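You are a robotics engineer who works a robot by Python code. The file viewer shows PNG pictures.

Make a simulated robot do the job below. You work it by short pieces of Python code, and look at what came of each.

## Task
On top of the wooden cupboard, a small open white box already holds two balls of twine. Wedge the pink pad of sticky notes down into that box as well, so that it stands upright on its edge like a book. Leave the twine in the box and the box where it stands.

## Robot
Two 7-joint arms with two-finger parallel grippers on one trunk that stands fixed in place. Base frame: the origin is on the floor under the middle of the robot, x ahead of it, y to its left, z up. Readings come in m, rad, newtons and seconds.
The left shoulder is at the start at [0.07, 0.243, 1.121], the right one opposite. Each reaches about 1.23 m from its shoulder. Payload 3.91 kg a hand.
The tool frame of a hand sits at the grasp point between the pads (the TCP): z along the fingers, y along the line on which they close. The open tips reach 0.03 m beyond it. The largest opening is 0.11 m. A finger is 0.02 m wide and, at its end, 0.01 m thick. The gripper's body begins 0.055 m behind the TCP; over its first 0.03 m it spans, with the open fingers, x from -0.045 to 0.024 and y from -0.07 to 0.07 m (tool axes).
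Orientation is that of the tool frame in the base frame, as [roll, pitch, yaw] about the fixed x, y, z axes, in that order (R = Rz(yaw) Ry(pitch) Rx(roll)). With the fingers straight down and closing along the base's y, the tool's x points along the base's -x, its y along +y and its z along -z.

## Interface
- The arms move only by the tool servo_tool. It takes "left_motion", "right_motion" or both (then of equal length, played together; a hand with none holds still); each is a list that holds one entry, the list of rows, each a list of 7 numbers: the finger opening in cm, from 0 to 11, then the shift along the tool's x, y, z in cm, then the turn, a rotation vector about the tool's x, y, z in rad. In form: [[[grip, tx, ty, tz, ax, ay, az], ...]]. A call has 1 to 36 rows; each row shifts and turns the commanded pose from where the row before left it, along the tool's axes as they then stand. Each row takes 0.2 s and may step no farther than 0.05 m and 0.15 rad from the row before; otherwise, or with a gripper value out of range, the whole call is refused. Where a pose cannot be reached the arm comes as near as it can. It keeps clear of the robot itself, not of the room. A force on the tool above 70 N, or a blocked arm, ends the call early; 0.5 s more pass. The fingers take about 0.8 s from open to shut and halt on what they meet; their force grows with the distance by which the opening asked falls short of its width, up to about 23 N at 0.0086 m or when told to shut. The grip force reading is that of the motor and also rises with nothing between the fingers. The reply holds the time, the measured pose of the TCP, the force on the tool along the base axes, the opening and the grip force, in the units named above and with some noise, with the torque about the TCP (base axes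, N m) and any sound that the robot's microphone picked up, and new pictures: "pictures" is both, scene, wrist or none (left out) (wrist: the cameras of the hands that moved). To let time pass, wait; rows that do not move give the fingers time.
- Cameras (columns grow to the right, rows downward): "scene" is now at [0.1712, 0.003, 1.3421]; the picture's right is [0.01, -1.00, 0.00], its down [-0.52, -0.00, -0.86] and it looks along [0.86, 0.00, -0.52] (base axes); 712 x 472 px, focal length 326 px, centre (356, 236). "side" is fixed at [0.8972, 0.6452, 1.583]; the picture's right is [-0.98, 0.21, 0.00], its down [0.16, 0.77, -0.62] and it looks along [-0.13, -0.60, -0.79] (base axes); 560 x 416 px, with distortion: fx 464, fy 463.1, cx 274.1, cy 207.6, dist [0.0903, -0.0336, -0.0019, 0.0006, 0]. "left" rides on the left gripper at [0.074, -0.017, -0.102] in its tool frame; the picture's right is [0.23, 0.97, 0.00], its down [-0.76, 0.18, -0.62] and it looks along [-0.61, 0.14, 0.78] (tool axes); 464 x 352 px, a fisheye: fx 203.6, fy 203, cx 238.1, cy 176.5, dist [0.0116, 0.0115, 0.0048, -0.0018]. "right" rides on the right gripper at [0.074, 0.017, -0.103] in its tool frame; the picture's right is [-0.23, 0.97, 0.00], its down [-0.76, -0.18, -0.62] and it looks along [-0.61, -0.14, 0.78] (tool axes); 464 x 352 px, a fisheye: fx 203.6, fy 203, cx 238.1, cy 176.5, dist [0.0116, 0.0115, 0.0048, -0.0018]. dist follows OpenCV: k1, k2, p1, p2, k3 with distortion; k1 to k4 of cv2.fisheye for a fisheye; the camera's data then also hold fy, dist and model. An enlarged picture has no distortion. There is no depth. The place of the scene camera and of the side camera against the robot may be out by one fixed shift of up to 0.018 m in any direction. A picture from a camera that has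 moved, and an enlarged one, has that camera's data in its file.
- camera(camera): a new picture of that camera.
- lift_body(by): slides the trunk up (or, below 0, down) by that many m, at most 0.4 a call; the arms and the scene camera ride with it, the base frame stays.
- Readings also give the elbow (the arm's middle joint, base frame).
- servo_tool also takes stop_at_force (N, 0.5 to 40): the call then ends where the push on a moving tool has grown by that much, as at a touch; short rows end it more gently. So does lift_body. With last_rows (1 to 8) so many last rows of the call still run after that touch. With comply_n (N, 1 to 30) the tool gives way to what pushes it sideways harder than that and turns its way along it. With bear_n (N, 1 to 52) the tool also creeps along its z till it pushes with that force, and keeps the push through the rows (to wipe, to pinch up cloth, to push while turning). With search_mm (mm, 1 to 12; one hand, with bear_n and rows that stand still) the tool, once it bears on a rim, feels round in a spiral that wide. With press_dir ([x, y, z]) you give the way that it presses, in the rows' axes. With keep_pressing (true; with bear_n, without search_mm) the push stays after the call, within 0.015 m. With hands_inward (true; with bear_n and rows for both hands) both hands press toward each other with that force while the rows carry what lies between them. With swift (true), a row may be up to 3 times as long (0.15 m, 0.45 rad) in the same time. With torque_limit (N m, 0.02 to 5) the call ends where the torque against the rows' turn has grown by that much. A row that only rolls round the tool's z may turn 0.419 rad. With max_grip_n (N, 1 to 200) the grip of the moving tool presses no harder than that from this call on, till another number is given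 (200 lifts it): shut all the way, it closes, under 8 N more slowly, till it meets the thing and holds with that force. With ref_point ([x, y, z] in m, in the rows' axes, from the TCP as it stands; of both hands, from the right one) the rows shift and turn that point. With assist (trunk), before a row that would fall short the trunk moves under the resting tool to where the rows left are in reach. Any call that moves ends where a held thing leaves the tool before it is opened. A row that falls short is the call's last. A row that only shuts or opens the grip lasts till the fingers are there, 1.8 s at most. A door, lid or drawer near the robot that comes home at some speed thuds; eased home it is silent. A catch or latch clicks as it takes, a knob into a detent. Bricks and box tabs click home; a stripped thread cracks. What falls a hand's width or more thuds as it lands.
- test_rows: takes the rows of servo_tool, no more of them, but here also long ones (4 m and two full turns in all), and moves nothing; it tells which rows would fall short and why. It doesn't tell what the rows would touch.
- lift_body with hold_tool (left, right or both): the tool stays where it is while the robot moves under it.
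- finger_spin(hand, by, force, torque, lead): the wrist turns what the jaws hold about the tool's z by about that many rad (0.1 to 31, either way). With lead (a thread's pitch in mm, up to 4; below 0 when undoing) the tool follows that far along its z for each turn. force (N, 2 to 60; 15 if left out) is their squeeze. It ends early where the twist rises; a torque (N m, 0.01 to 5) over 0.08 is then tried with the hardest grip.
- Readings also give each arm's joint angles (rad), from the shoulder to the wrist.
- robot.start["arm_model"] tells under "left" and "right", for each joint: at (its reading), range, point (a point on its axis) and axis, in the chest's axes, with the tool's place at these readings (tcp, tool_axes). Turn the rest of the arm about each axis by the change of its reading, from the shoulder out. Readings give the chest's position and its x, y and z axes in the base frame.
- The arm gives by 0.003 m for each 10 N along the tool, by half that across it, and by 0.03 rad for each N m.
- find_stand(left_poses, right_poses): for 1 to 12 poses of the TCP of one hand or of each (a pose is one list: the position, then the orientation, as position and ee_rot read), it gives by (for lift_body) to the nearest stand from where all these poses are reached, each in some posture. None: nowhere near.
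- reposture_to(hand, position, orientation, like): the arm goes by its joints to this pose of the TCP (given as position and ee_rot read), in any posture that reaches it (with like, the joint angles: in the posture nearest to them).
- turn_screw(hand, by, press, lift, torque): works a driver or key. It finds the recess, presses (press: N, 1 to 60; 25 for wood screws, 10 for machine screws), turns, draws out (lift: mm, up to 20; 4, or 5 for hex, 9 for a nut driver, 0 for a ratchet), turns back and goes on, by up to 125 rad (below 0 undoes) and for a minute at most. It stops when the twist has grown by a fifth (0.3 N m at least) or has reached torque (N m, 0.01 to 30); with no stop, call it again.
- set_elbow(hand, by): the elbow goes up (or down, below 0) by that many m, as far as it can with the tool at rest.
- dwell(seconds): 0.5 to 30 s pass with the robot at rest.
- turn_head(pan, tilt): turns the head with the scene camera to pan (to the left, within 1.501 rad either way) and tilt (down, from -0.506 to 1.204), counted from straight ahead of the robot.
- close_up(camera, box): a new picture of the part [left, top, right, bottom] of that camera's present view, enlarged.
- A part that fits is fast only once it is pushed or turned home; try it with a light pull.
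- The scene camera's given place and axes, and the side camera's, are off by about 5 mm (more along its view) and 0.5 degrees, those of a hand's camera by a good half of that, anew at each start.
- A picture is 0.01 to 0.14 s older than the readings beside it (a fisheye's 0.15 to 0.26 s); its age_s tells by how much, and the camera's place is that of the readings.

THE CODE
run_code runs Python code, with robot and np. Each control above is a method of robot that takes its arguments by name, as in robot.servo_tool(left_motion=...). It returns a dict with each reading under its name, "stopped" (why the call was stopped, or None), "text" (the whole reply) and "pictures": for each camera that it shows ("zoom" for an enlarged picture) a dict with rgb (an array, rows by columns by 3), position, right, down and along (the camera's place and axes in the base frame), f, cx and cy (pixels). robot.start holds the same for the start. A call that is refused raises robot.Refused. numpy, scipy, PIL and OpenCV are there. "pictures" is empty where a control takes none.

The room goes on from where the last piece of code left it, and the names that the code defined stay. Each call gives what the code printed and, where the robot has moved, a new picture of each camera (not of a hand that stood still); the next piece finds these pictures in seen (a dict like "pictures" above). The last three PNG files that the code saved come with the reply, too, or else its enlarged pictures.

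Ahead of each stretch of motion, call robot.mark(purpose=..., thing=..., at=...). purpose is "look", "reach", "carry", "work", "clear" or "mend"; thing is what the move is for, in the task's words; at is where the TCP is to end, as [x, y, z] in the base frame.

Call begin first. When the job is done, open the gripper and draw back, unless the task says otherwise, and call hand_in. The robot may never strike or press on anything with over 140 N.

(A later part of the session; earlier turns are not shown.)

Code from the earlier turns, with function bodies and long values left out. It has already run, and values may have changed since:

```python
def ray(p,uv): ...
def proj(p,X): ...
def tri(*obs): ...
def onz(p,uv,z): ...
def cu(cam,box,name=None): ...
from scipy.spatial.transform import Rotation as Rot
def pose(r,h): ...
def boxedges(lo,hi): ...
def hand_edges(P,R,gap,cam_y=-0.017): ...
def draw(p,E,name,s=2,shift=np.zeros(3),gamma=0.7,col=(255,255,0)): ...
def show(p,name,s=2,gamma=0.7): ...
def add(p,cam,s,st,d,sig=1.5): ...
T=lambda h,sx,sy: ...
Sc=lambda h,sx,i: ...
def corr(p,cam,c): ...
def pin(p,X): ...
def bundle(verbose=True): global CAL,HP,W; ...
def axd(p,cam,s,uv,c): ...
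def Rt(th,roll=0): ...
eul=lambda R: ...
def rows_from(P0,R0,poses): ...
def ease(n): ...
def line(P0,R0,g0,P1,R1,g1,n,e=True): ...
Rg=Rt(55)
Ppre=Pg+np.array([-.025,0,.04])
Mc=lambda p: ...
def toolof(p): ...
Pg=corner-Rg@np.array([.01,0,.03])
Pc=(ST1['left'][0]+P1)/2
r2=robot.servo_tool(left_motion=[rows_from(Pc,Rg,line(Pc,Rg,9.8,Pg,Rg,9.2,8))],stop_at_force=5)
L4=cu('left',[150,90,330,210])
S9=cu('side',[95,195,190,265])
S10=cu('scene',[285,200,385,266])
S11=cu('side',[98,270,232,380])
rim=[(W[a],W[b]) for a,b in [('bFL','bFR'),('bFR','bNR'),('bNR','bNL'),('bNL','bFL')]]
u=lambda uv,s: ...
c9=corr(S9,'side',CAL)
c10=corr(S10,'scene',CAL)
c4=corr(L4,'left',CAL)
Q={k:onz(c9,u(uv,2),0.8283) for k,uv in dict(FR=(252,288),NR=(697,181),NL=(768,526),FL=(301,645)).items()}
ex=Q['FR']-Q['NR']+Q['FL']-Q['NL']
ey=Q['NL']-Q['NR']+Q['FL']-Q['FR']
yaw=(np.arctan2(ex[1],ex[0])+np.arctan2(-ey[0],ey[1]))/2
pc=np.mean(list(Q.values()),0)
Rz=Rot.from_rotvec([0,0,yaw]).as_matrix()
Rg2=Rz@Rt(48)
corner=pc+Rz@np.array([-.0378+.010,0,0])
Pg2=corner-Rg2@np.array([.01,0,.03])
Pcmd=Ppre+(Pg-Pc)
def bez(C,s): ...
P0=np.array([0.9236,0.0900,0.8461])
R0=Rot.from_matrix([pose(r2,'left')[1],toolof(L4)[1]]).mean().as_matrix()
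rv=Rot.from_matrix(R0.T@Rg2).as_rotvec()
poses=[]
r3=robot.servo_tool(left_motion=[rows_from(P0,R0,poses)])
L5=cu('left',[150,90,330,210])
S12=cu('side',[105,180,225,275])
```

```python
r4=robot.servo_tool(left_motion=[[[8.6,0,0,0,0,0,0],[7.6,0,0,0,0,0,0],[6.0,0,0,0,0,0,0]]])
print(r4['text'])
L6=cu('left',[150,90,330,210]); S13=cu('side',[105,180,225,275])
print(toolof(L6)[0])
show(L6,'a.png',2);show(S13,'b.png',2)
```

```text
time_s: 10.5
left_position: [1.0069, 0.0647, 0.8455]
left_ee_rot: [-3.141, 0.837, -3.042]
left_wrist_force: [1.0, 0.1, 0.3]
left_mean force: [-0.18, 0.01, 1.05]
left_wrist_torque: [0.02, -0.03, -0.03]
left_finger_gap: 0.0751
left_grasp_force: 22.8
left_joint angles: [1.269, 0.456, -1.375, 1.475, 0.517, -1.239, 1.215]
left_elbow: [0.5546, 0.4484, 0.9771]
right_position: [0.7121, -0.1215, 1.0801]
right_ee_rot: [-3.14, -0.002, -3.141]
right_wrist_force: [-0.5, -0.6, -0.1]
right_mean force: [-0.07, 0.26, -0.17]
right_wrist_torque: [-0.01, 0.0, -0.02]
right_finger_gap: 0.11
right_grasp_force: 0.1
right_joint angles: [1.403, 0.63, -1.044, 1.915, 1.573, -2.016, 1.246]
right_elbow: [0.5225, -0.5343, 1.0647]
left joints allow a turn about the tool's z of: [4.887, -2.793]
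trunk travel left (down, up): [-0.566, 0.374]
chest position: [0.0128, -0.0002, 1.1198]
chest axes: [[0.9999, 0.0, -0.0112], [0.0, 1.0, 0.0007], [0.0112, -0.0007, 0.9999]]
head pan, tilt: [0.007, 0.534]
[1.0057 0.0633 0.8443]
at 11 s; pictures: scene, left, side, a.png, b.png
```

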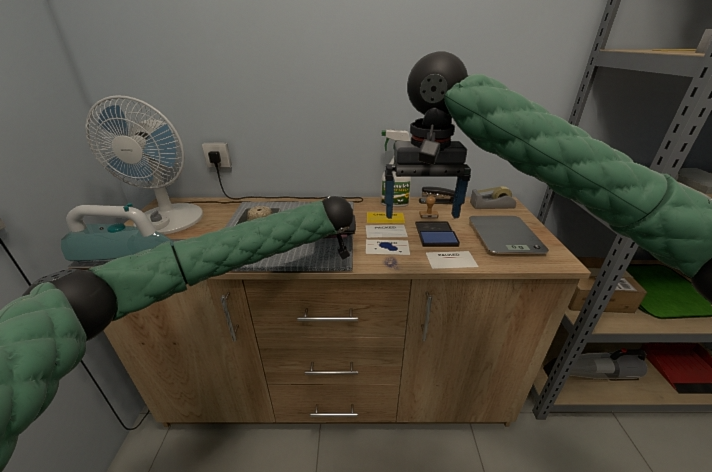

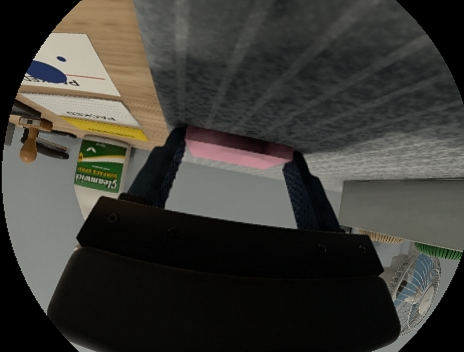

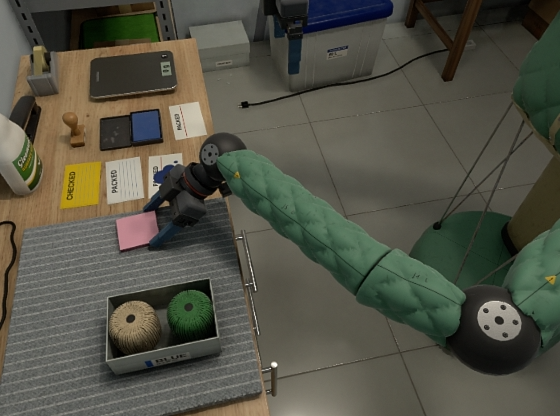

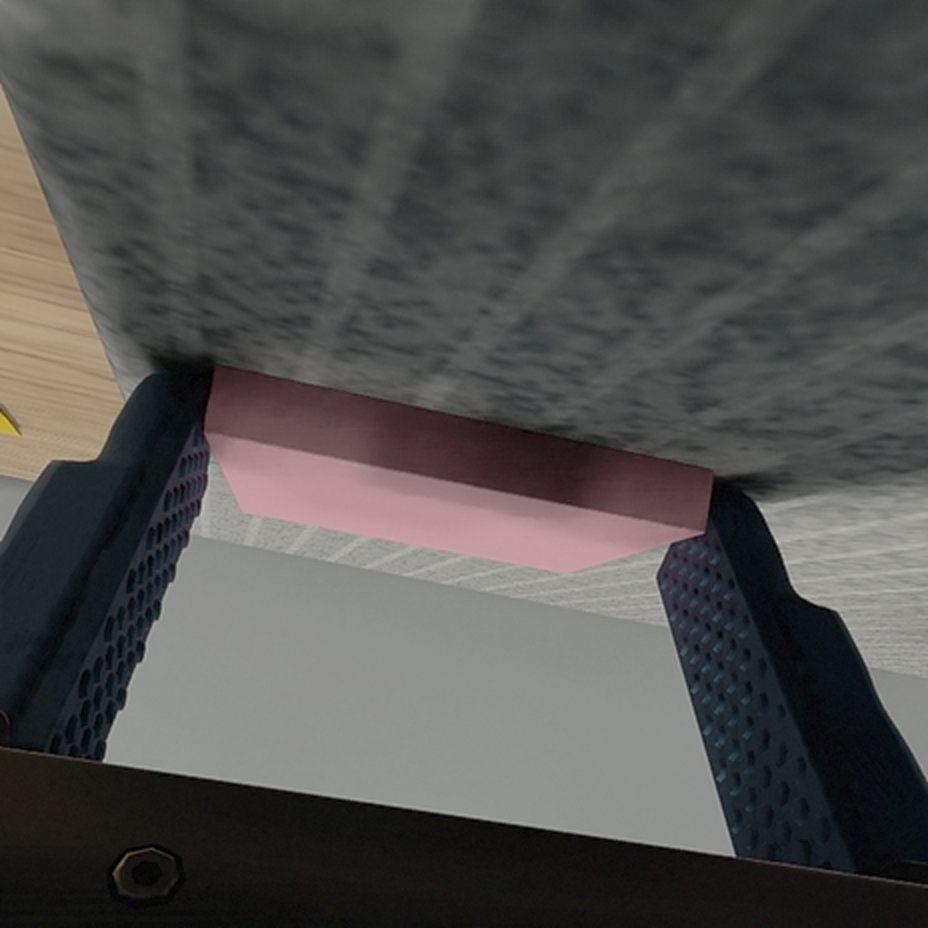

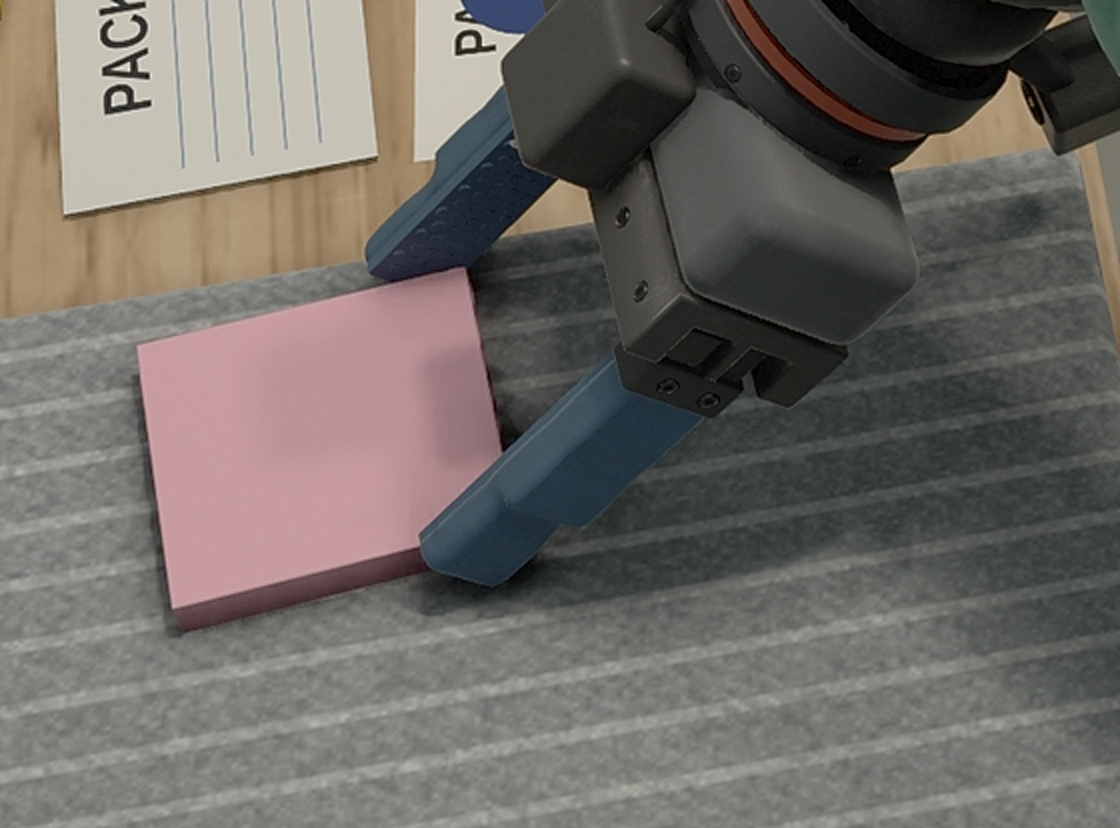

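```python
import itertools
P0=(pose(r4,'left')[0]+toolof(L6)[0])/2; R0=pose(r4,'left')[1]
pad_p=R0.T@(np.array([1.0500,0.0692,0.8233])-P0); pad_R=R0.T@Rz
half=np.array([.038,.038,.005])
Rpf=np.array([[0,0,-1],[0,-1,0],[-1,0,0]]).T
Rf=Rpf@pad_R.T
Pover=np.array([1.009,0.2895,0.952])-Rf@pad_p
print(pad_p,Pover,eul(Rf),eul(Rt(42,180)))
Rres=Rot.from_matrix(Rf@(R0@Rot.from_rotvec([0,0,np.pi]).as_matrix()).T).as_rotvec()
n=32
w=np.minimum(1,np.minimum(np.clip(np.arange(1,n+1)-2,0,None)/5,(n+1-np.arange(1,n+1))/5)); k=np.cumsum(w)/w.sum()
w2=np.minimum(1,np.minimum(np.arange(1,n+1)/4,(n+1-np.arange(1,n+1))/7)); ss=np.cumsum(w2)/w2.sum()
Cs=[P0,P0+[-.01,0,.15],Pover+[0,-.09,.03],Pover]
poses=[(bez(Cs,s),Rot.from_rotvec(Rres*a).as_matrix()@R0@Rot.from_rotvec([0,0,np.pi*a]).as_matrix(),6.0) for s,a in zip(ss,k)]
pts=np.array([pad_p+pad_R@(half*np.array(c)) for c in itertools.product([-1,0,1],[-1,0,1],[-1,1])]+list(itertools.product([-.045,.024],[-.07,.07],[-.055,-.11]))+list(itertools.product([.06,.105],[-.04,0],[-.09,-.135])))
blo=np.array([.924,.234,.8]);bhi=np.array([1.094,.344,.894])
for P,R,g in poses[::2]+poses[-1:]:
    X=P+pts@R.T
    print(P,round(X[:,2].min()-.8187,3),round(np.linalg.norm(np.maximum(0,np.maximum(blo-X,X-bhi)),axis=1).min(),3))
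rows=rows_from(P0,R0,poses); print(max(np.linalg.norm(x[4:]) for x in rows))
print(robot.test_rows(left_motion=[rows])['text'])
```

```text
[-0.0134  0.0009  0.0472] [0.9874 0.2905 0.996 ] [np.float64(3.1388918614203614), np.float64(-0.7337936295228543), np.float64(0.0022055978361903428)] [np.float64(3.141592653589793), np.float64(-0.7330382858376184), np.float64(0.0)]
[1.006 0.064 0.849] 0.004 0.104
[1.0047 0.0652 0.8684] 0.022 0.104
[1.0026 0.0702 0.8965] 0.047 0.1
[1.0005 0.0789 0.9211] 0.063 0.108
[0.9985 0.0907 0.9423] 0.075 0.108
[0.9966 0.1053 0.9602] 0.084 0.108
[0.9949 0.1222 0.9749] 0.09 0.111
[0.9933 0.141  0.9867] 0.093 0.1
[0.9918 0.1613 0.9956] 0.095 0.083
[0.9905 0.1826 1.0017] 0.096 0.068
[0.9895 0.2046 1.0052] 0.096 0.047
[0.9886 0.2268 1.0063] 0.095 0.022
[0.9879 0.2488 1.005 ] 0.095 0.019
[0.9875 0.2687 1.0019] 0.094 0.019
[0.9874 0.2819 0.9986] 0.095 0.019
[0.9874 0.2891 0.9965] 0.095 0.02
[0.9874 0.2905 0.996 ] 0.095 0.02
0.12356763440430996
every row is in reach
at 11 s; pictures: scene, side
```

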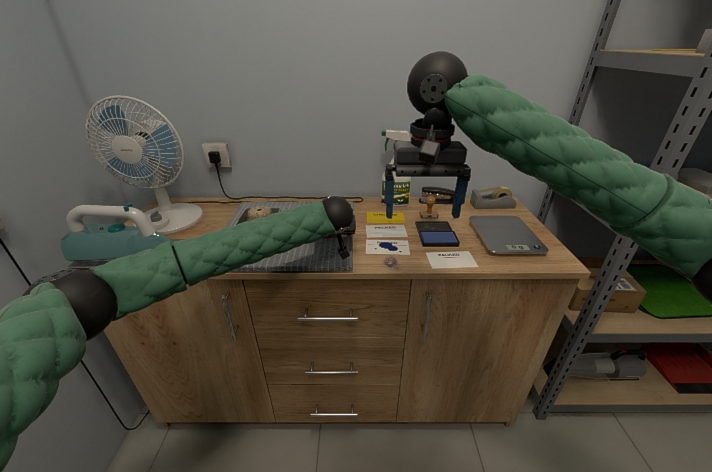

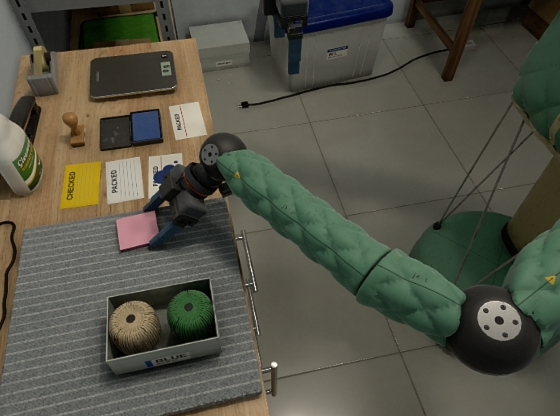

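```python
robot.mark(purpose='carry',thing='pink pad of sticky notes',at=[float(Pover[0]),float(Pover[1]),0.902])
r5=robot.servo_tool(left_motion=[rows])
print(r5['stopped'],r5['text'])
L7=cu('left',[140,90,340,250]); S14=cu('side',[90,200,270,380]); S15=cu('scene',[210,150,310,260])
def pad_edges(P,R): return [(P+R@(pad_p+pad_R@a),P+R@(pad_p+pad_R@b)) for a,b in boxedges(-half,half)]
P5,R5=pose(r5,'left');print(toolof(L7)[0])
draw(corr(L7,'left',CAL),pad_edges(*toolof(L7))+rim,'a.png',2);draw(corr(S14,'side',CAL),pad_edges(P5,R5)+rim,'b.png',3);draw(corr(S15,'scene',CAL),pad_edges(P5,R5)+rim,'c.png',2)
```

```text
None time_s: 17.8
left_position: [0.987, 0.2905, 0.9953]
left_ee_rot: [3.129, -0.734, 0.012]
left_wrist_force: [0.5, 0.3, -1.3]
left_wrist_torque: [-0.02, 0.02, -0.01]
left_finger_gap: 0.075
left_grasp_force: 23.0
left_joint angles: [1.854, 0.789, -1.936, 1.597, 1.145, -0.915, -2.119]
left_elbow: [0.4619, 0.5973, 1.2224]
right_position: [0.7121, -0.1195, 1.0809]
right_ee_rot: [-3.139, -0.002, -3.141]
right_wrist_force: [0.6, 0.7, 0.2]
right_wrist_torque: [-0.02, 0.02, 0.03]
right_finger_gap: 0.11
right_grasp_force: 0.0
right_joint angles: [1.403, 0.63, -1.044, 1.915, 1.573, -2.016, 1.246]
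right_elbow: [0.5225, -0.5343, 1.0647]
left joints allow a turn about the tool's z of: [0.873, -6.283]
trunk travel left (down, up): [-0.566, 0.374]
chest position: [0.0123, 0.001, 1.1199]
chest axes: [[0.9999, 0.0, -0.0107], [0.0, 1.0, -0.0009], [0.0107, 0.0009, 0.9999]]
head pan, tilt: [0.007, 0.534]
[0.989  0.2922 0.995 ]
at 18 s; pictures: scene, left, side, a.png, b.png, c.png
```

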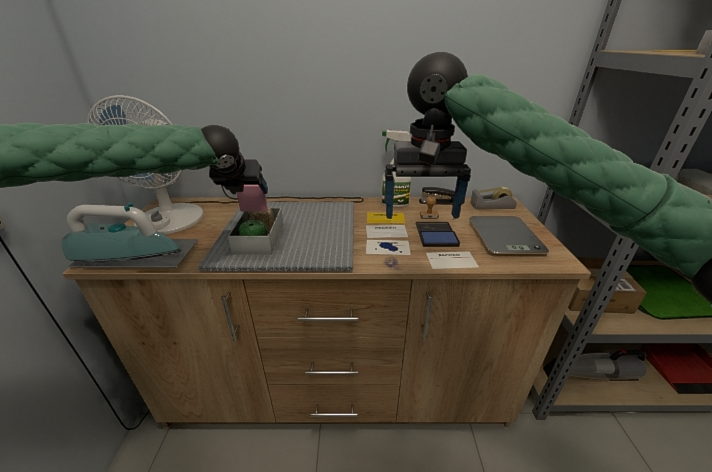

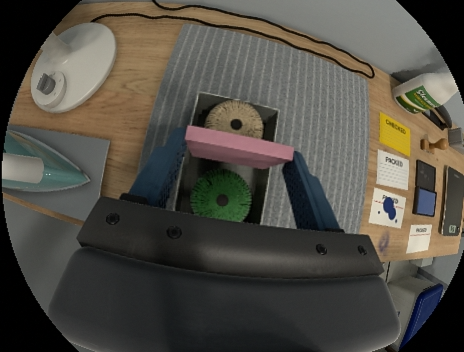

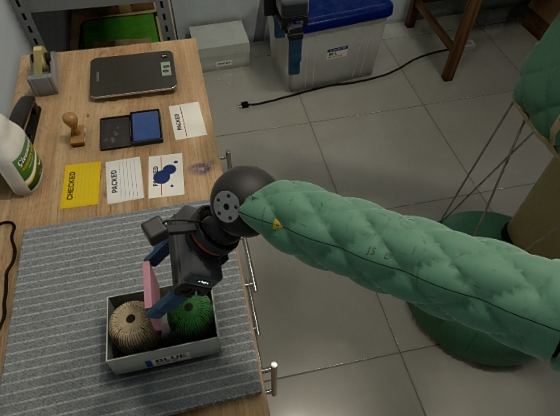

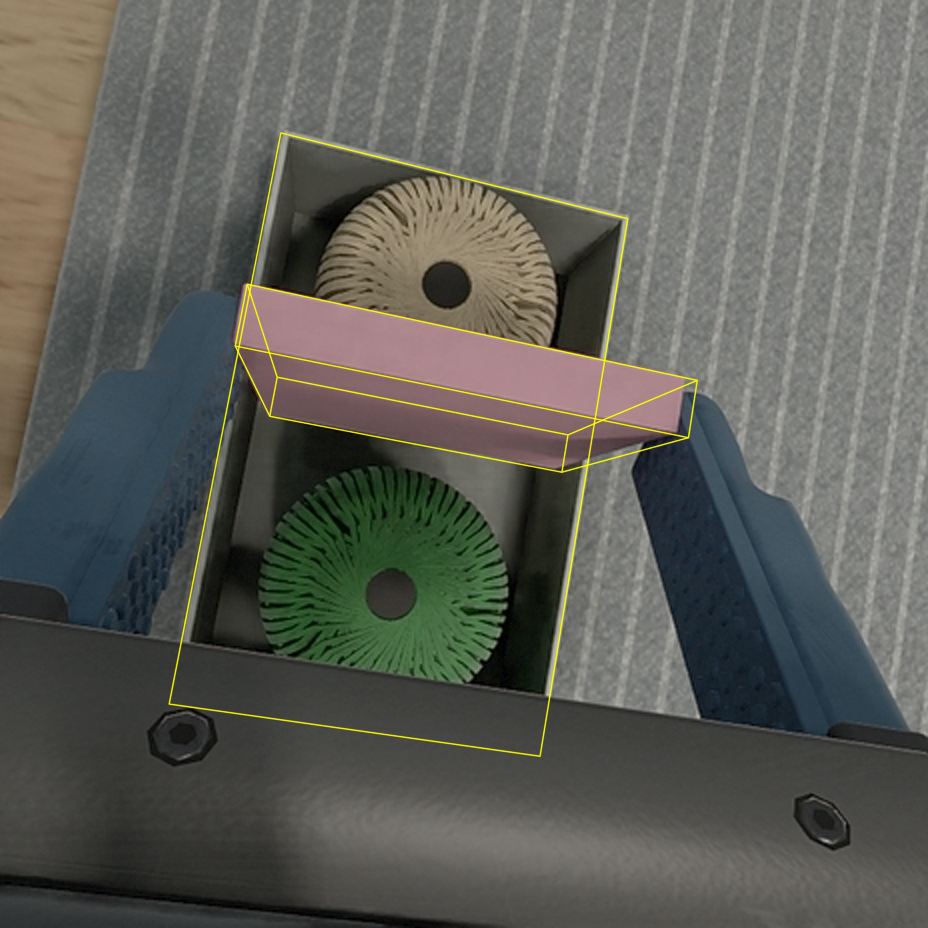

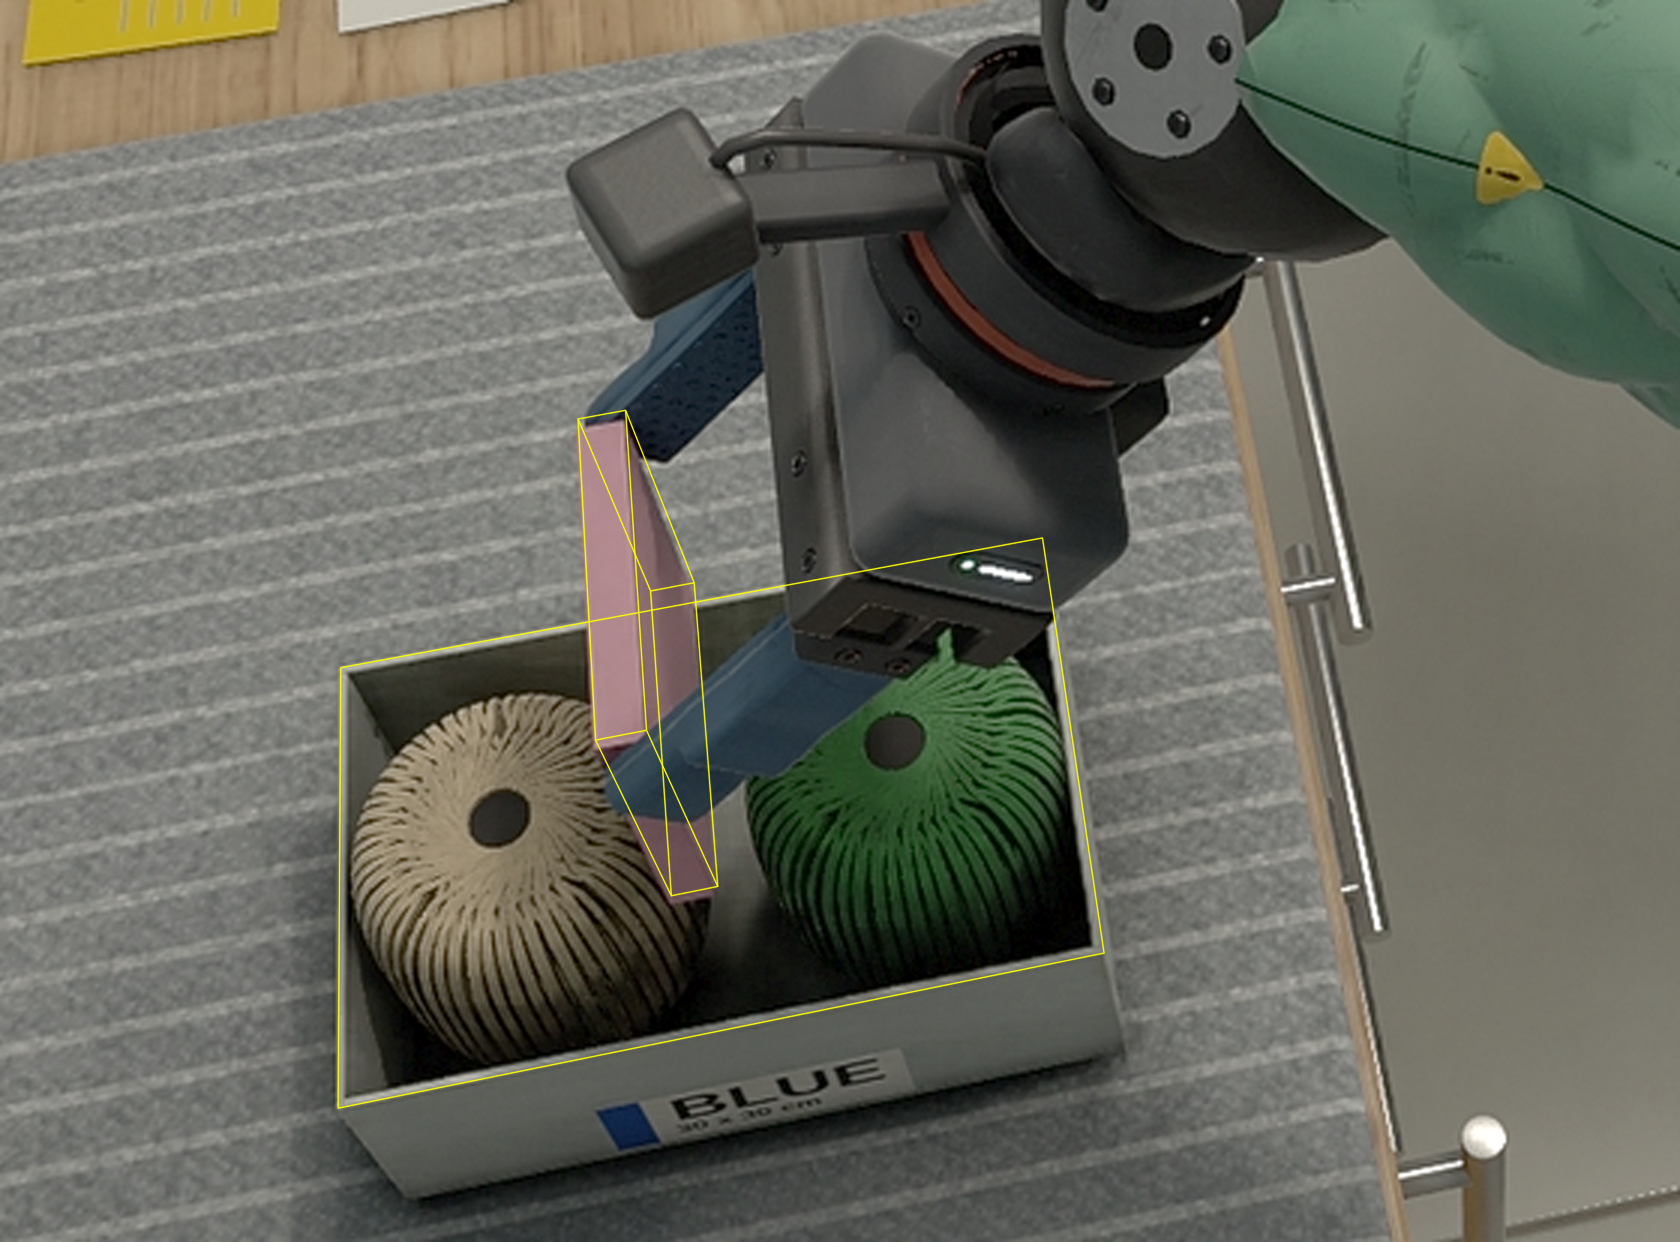

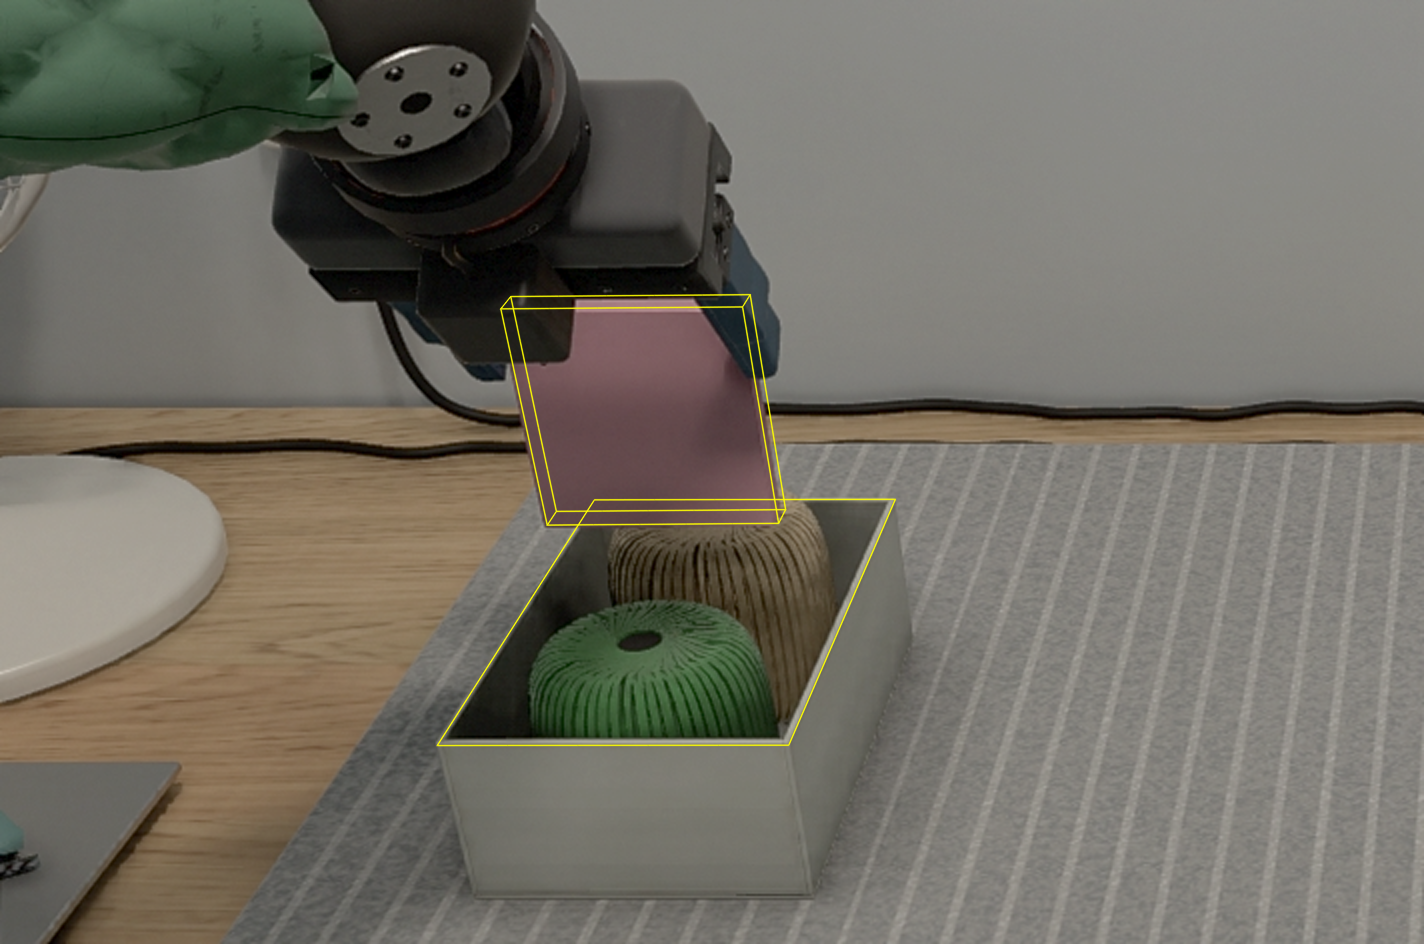

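```python
c14=corr(S14,'side',CAL);c15=corr(S15,'scene',CAL);c7=corr(L7,'left',CAL)
print('bot near left',tri((c14,u((711,898),3)),(c15,u((544,528),2)),(c7,u((268,416),2))))
print('bot near right',tri((c14,u((686,588),3)),(c15,u((773,526),2)),(c7,u((555,470),2))))
print('top far left',tri((c14,u((596,746),3)),(c7,u((243,285),2))))
print('top far right',tri((c14,u((580,427),3)),(c7,u((686,378),2))))
print('top near right',tri((c14,u((624,420),3)),(c7,u((679,433),2))))
print('tan',tri((c14,u((499,818),3)),(c7,u((446,285),2))))
print('green',tri((c14,u((894,742),3)),(c7,u((391,594),2)),(c15,u((639,641),2))))
```

```text
bot near left (array([1.0055, 0.3289, 0.911 ]), [np.float64(0.000342074151772061), np.float64(0.0002213324540354505), np.float64(0.00034220104308426536)])
bot near right (array([1.0057, 0.253 , 0.9122]), [np.float64(0.0015098745173138465), np.float64(0.0007663049853443396), np.float64(0.0010581050198726568)])
top far left (array([1.0139, 0.3296, 0.9905]), [np.float64(0.0008263632240335811), np.float64(0.0008263632240334385)])
top far right (array([1.0122, 0.2596, 0.9989]), [np.float64(0.000733660342714135), np.float64(0.000733660342714043)])
top near right (array([1.0039, 0.2579, 0.9958]), [np.float64(0.0008740354670687601), np.float64(0.0008740354670689301)])
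tan (array([1.0549, 0.289 , 0.8908]), [np.float64(0.0004091122598736018), np.float64(0.0004091122598737076)])
green (array([0.9651, 0.2893, 0.8909]), [np.float64(0.0006366716710583678), np.float64(0.0009337245788349695), np.float64(0.0005319204162748566)])
at 18 s; pictures: none, as the robot has not moved
```

```python
dz=np.cumsum([.003]+[.005]*16+[.003,.002,.002,.0015,.0015,.0015,.0015])
poses=[(P5+np.array([-.001,-.0017,0])*min(1,d/.018)-[0,0,d],Rf,6.0) for d in dz]
robot.mark(purpose='carry',thing='pink pad of sticky notes',at=[float(v) for v in poses[-3][0]])
r6=robot.servo_tool(left_motion=[rows_from(P5,Rf,poses)],stop_at_force=5)
print(dz[-1],r6['stopped'],r6['text'])
L8=cu('left',[140,70,340,250]); S16=cu('side',[98,260,232,380]); S17=cu('scene',[220,185,300,260])
P6,R6=pose(r6,'left');print(toolof(L8)[0])
draw(corr(L8,'left',CAL),rim,'a.png',2);draw(corr(S16,'side',CAL),rim,'b.png',3);draw(corr(S17,'scene',CAL),rim,'c.png',2)
```

```text
0.09600000000000002 stopped in row 24 (left hand): the force on the tool changed by as much as was asked; the commanded pose now lies on the row's line, as far along as the tool got time_s: 23.4
left_position: [0.9869, 0.29, 0.9021]
left_ee_rot: [3.136, -0.737, 0.008]
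left_wrist_force: [0.4, -1.0, 0.4]
left_wrist_torque: [0.04, 0.0, 0.0]
left_finger_gap: 0.075
left_grasp_force: 23.0
left_joint angles: [1.745, 0.778, -1.957, 1.59, 1.011, -0.848, -2.025]
left_elbow: [0.4764, 0.5974, 1.1779]
right_position: [0.7122, -0.1195, 1.0809]
right_ee_rot: [-3.139, -0.002, -3.141]
right_wrist_force: [-0.3, 0.3, 0.5]
right_wrist_torque: [-0.02, 0.01, 0.05]
right_finger_gap: 0.11
right_grasp_force: 0.0
right_joint angles: [1.401, 0.63, -1.045, 1.915, 1.571, -2.014, 1.246]
right_elbow: [0.5253, -0.537, 1.0603]
left joints allow a turn about the tool's z of: [1.222, -6.283]
trunk travel left (down, up): [-0.567, 0.373]
chest position: [0.0125, 0.0015, 1.1217]
chest axes: [[0.9999, 0.0, -0.0107], [0.0, 1.0, -0.0009], [0.0107, 0.0009, 0.9999]]
head pan, tilt: [0.007, 0.534]
stopped in row 24 (left hand): the force on the tool changed by as much as was asked; the commanded pose now lies on the row's line, as far along as the tool got
[0.9871 0.2886 0.9033]
at 23 s; pictures: scene, left, side, a.png, b.png, c.png
```

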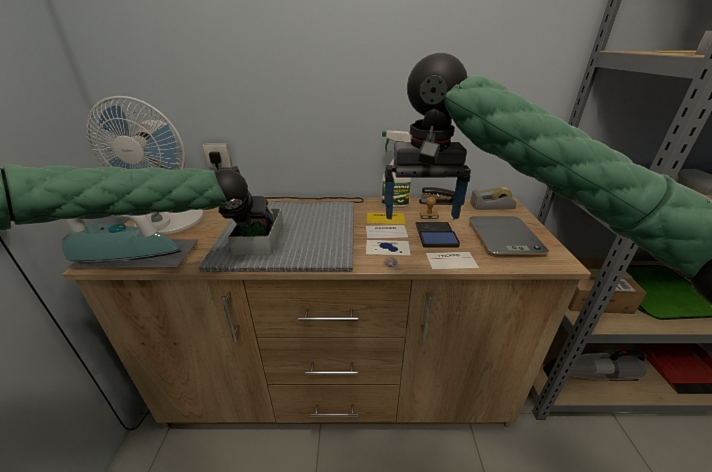

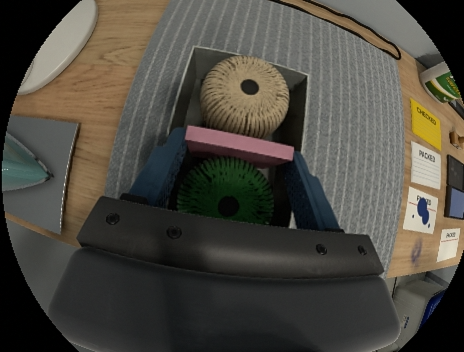

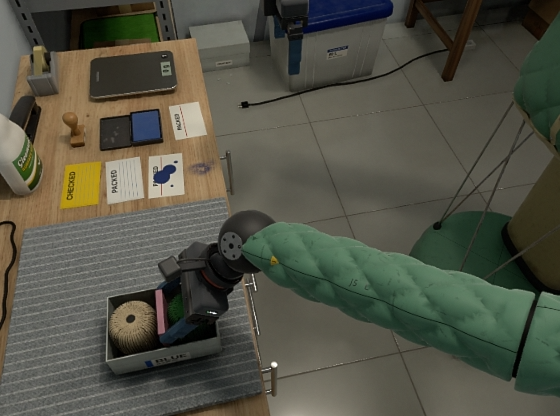

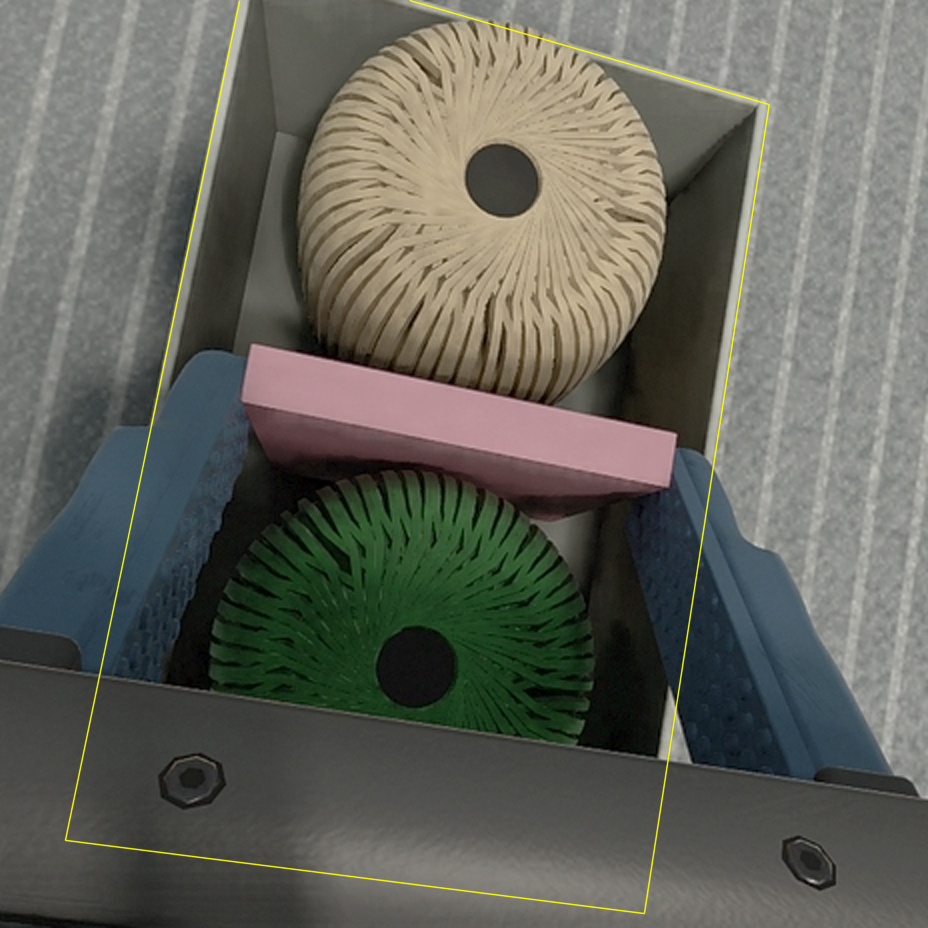

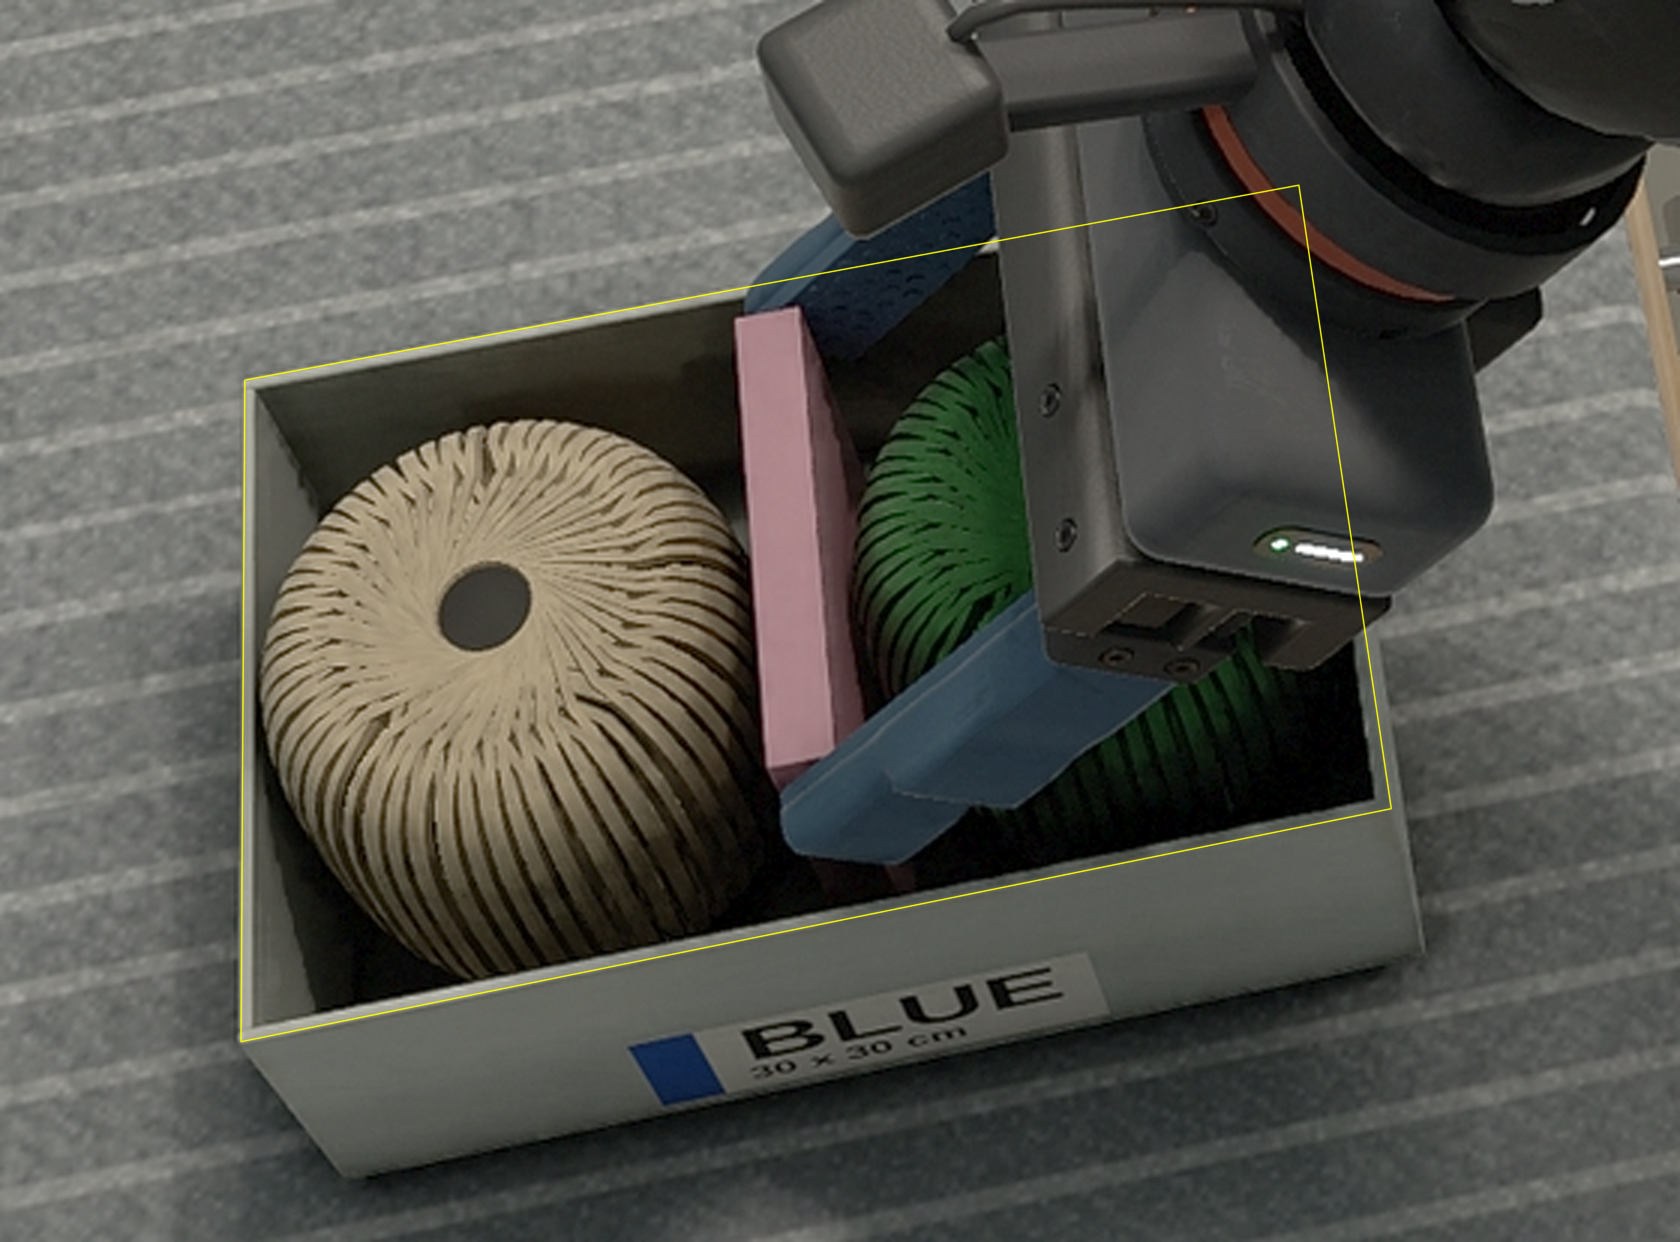

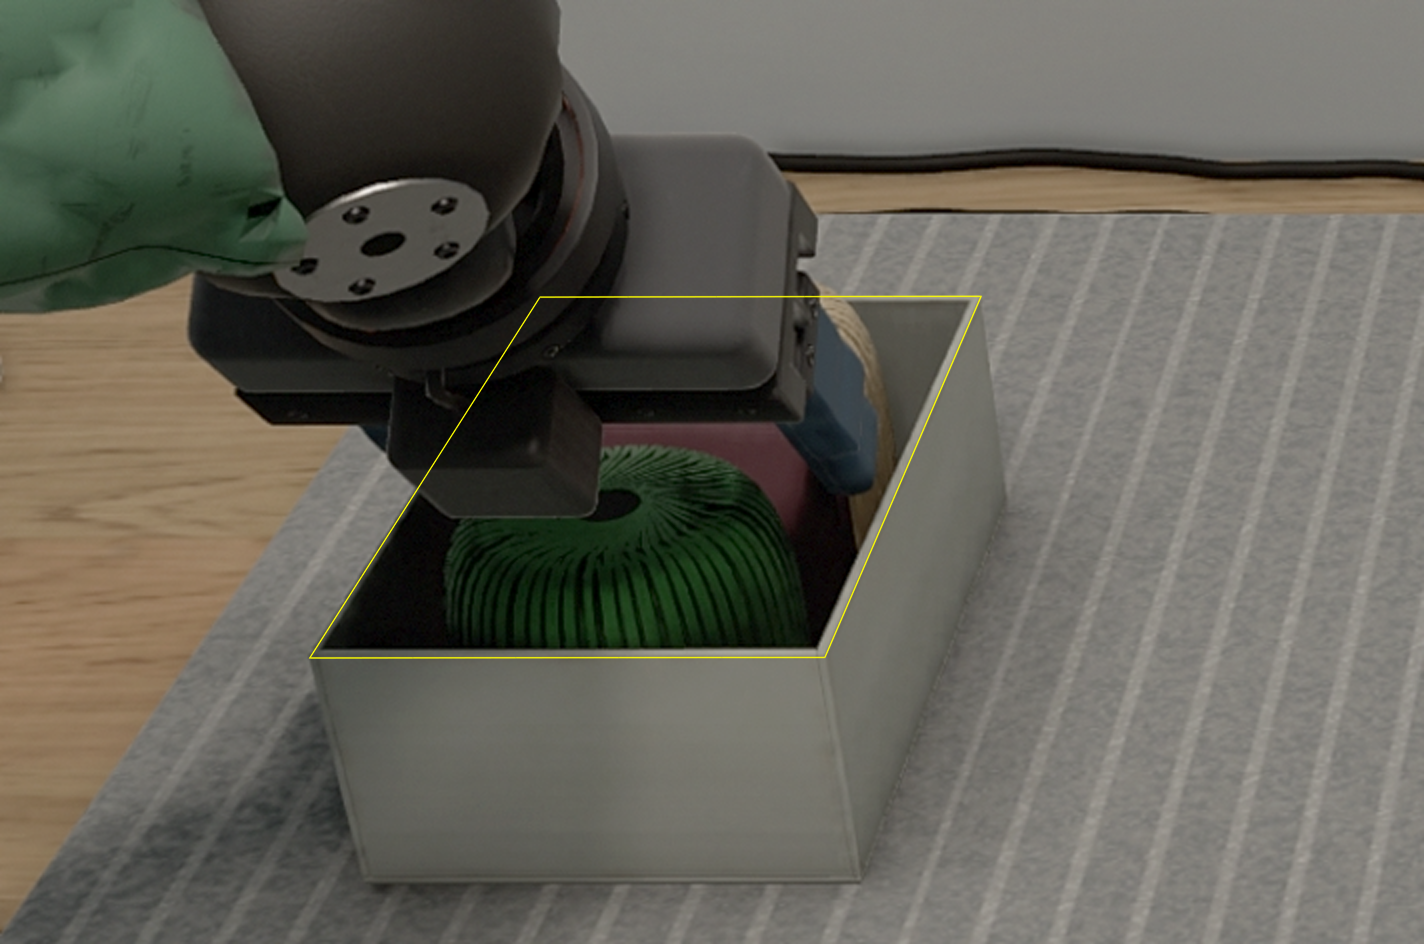

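```python
Pend=P6+np.array([-.13,0,.17])
robot.mark(purpose='clear',thing='pink pad of sticky notes',at=[float(v) for v in Pend])
r7=robot.servo_tool(left_motion=[[[8.2,0,0,0,0,0,0]]])
print(r7['stopped'],r7['left_finger_gap'],r7['left_grasp_force'],r7['left_wrist_force'])
if r7['left_finger_gap']>0.0795 and r7['left_grasp_force']<3:
    poses=[]
    for s in ease(13):
        P=bez([P6,P6+[-.025,0,.06],Pend],s)
        poses.append((P,R6,8.2 if P[2]-P6[2]<0.012 else 9.5))
    r8=robot.servo_tool(left_motion=[rows_from(P6,R6,poses)])
    print(r8['stopped'],r8['text'])
S18=cu('side',[98,260,232,380]); S19=cu('scene',[220,190,300,260])
draw(corr(S18,'side',CAL),rim,'b.png',3);draw(corr(S19,'scene',CAL),rim,'c.png',2)
```

```text
None 0.082 0.0 [-0.7, -0.2, 0.3]
None time_s: 27.1
left_position: [0.8578, 0.2899, 1.0723]
left_ee_rot: [3.133, -0.736, 0.009]
left_wrist_force: [-1.0, 0.2, 0.3]
left_wrist_torque: [0.04, -0.02, -0.02]
left_finger_gap: 0.0952
left_grasp_force: 0.1
left_joint angles: [1.981, 0.955, -1.897, 1.922, 1.141, -1.093, -2.032]
left_elbow: [0.389, 0.6618, 1.245]
right_position: [0.7123, -0.1194, 1.0808]
right_ee_rot: [-3.139, -0.002, -3.141]
right_wrist_force: [0.4, 0.3, -0.1]
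right_wrist_torque: [0.0, 0.0, 0.01]
right_finger_gap: 0.11
right_grasp_force: 0.0
right_joint angles: [1.401, 0.63, -1.045, 1.911, 1.571, -2.014, 1.243]
right_elbow: [0.5216, -0.5369, 1.0598]
left joints allow a turn about the tool's z of: [1.047, -5.236]
trunk travel left (down, up): [-0.567, 0.373]
chest position: [0.0111, 0.0013, 1.1194]
chest axes: [[1.0, 0.0, -0.0098], [0.0, 1.0, -0.0012], [0.0098, 0.0012, 1.0]]
head pan, tilt: [0.007, 0.534]
at 27 s; pictures: scene, left, side, b.png, c.png
```

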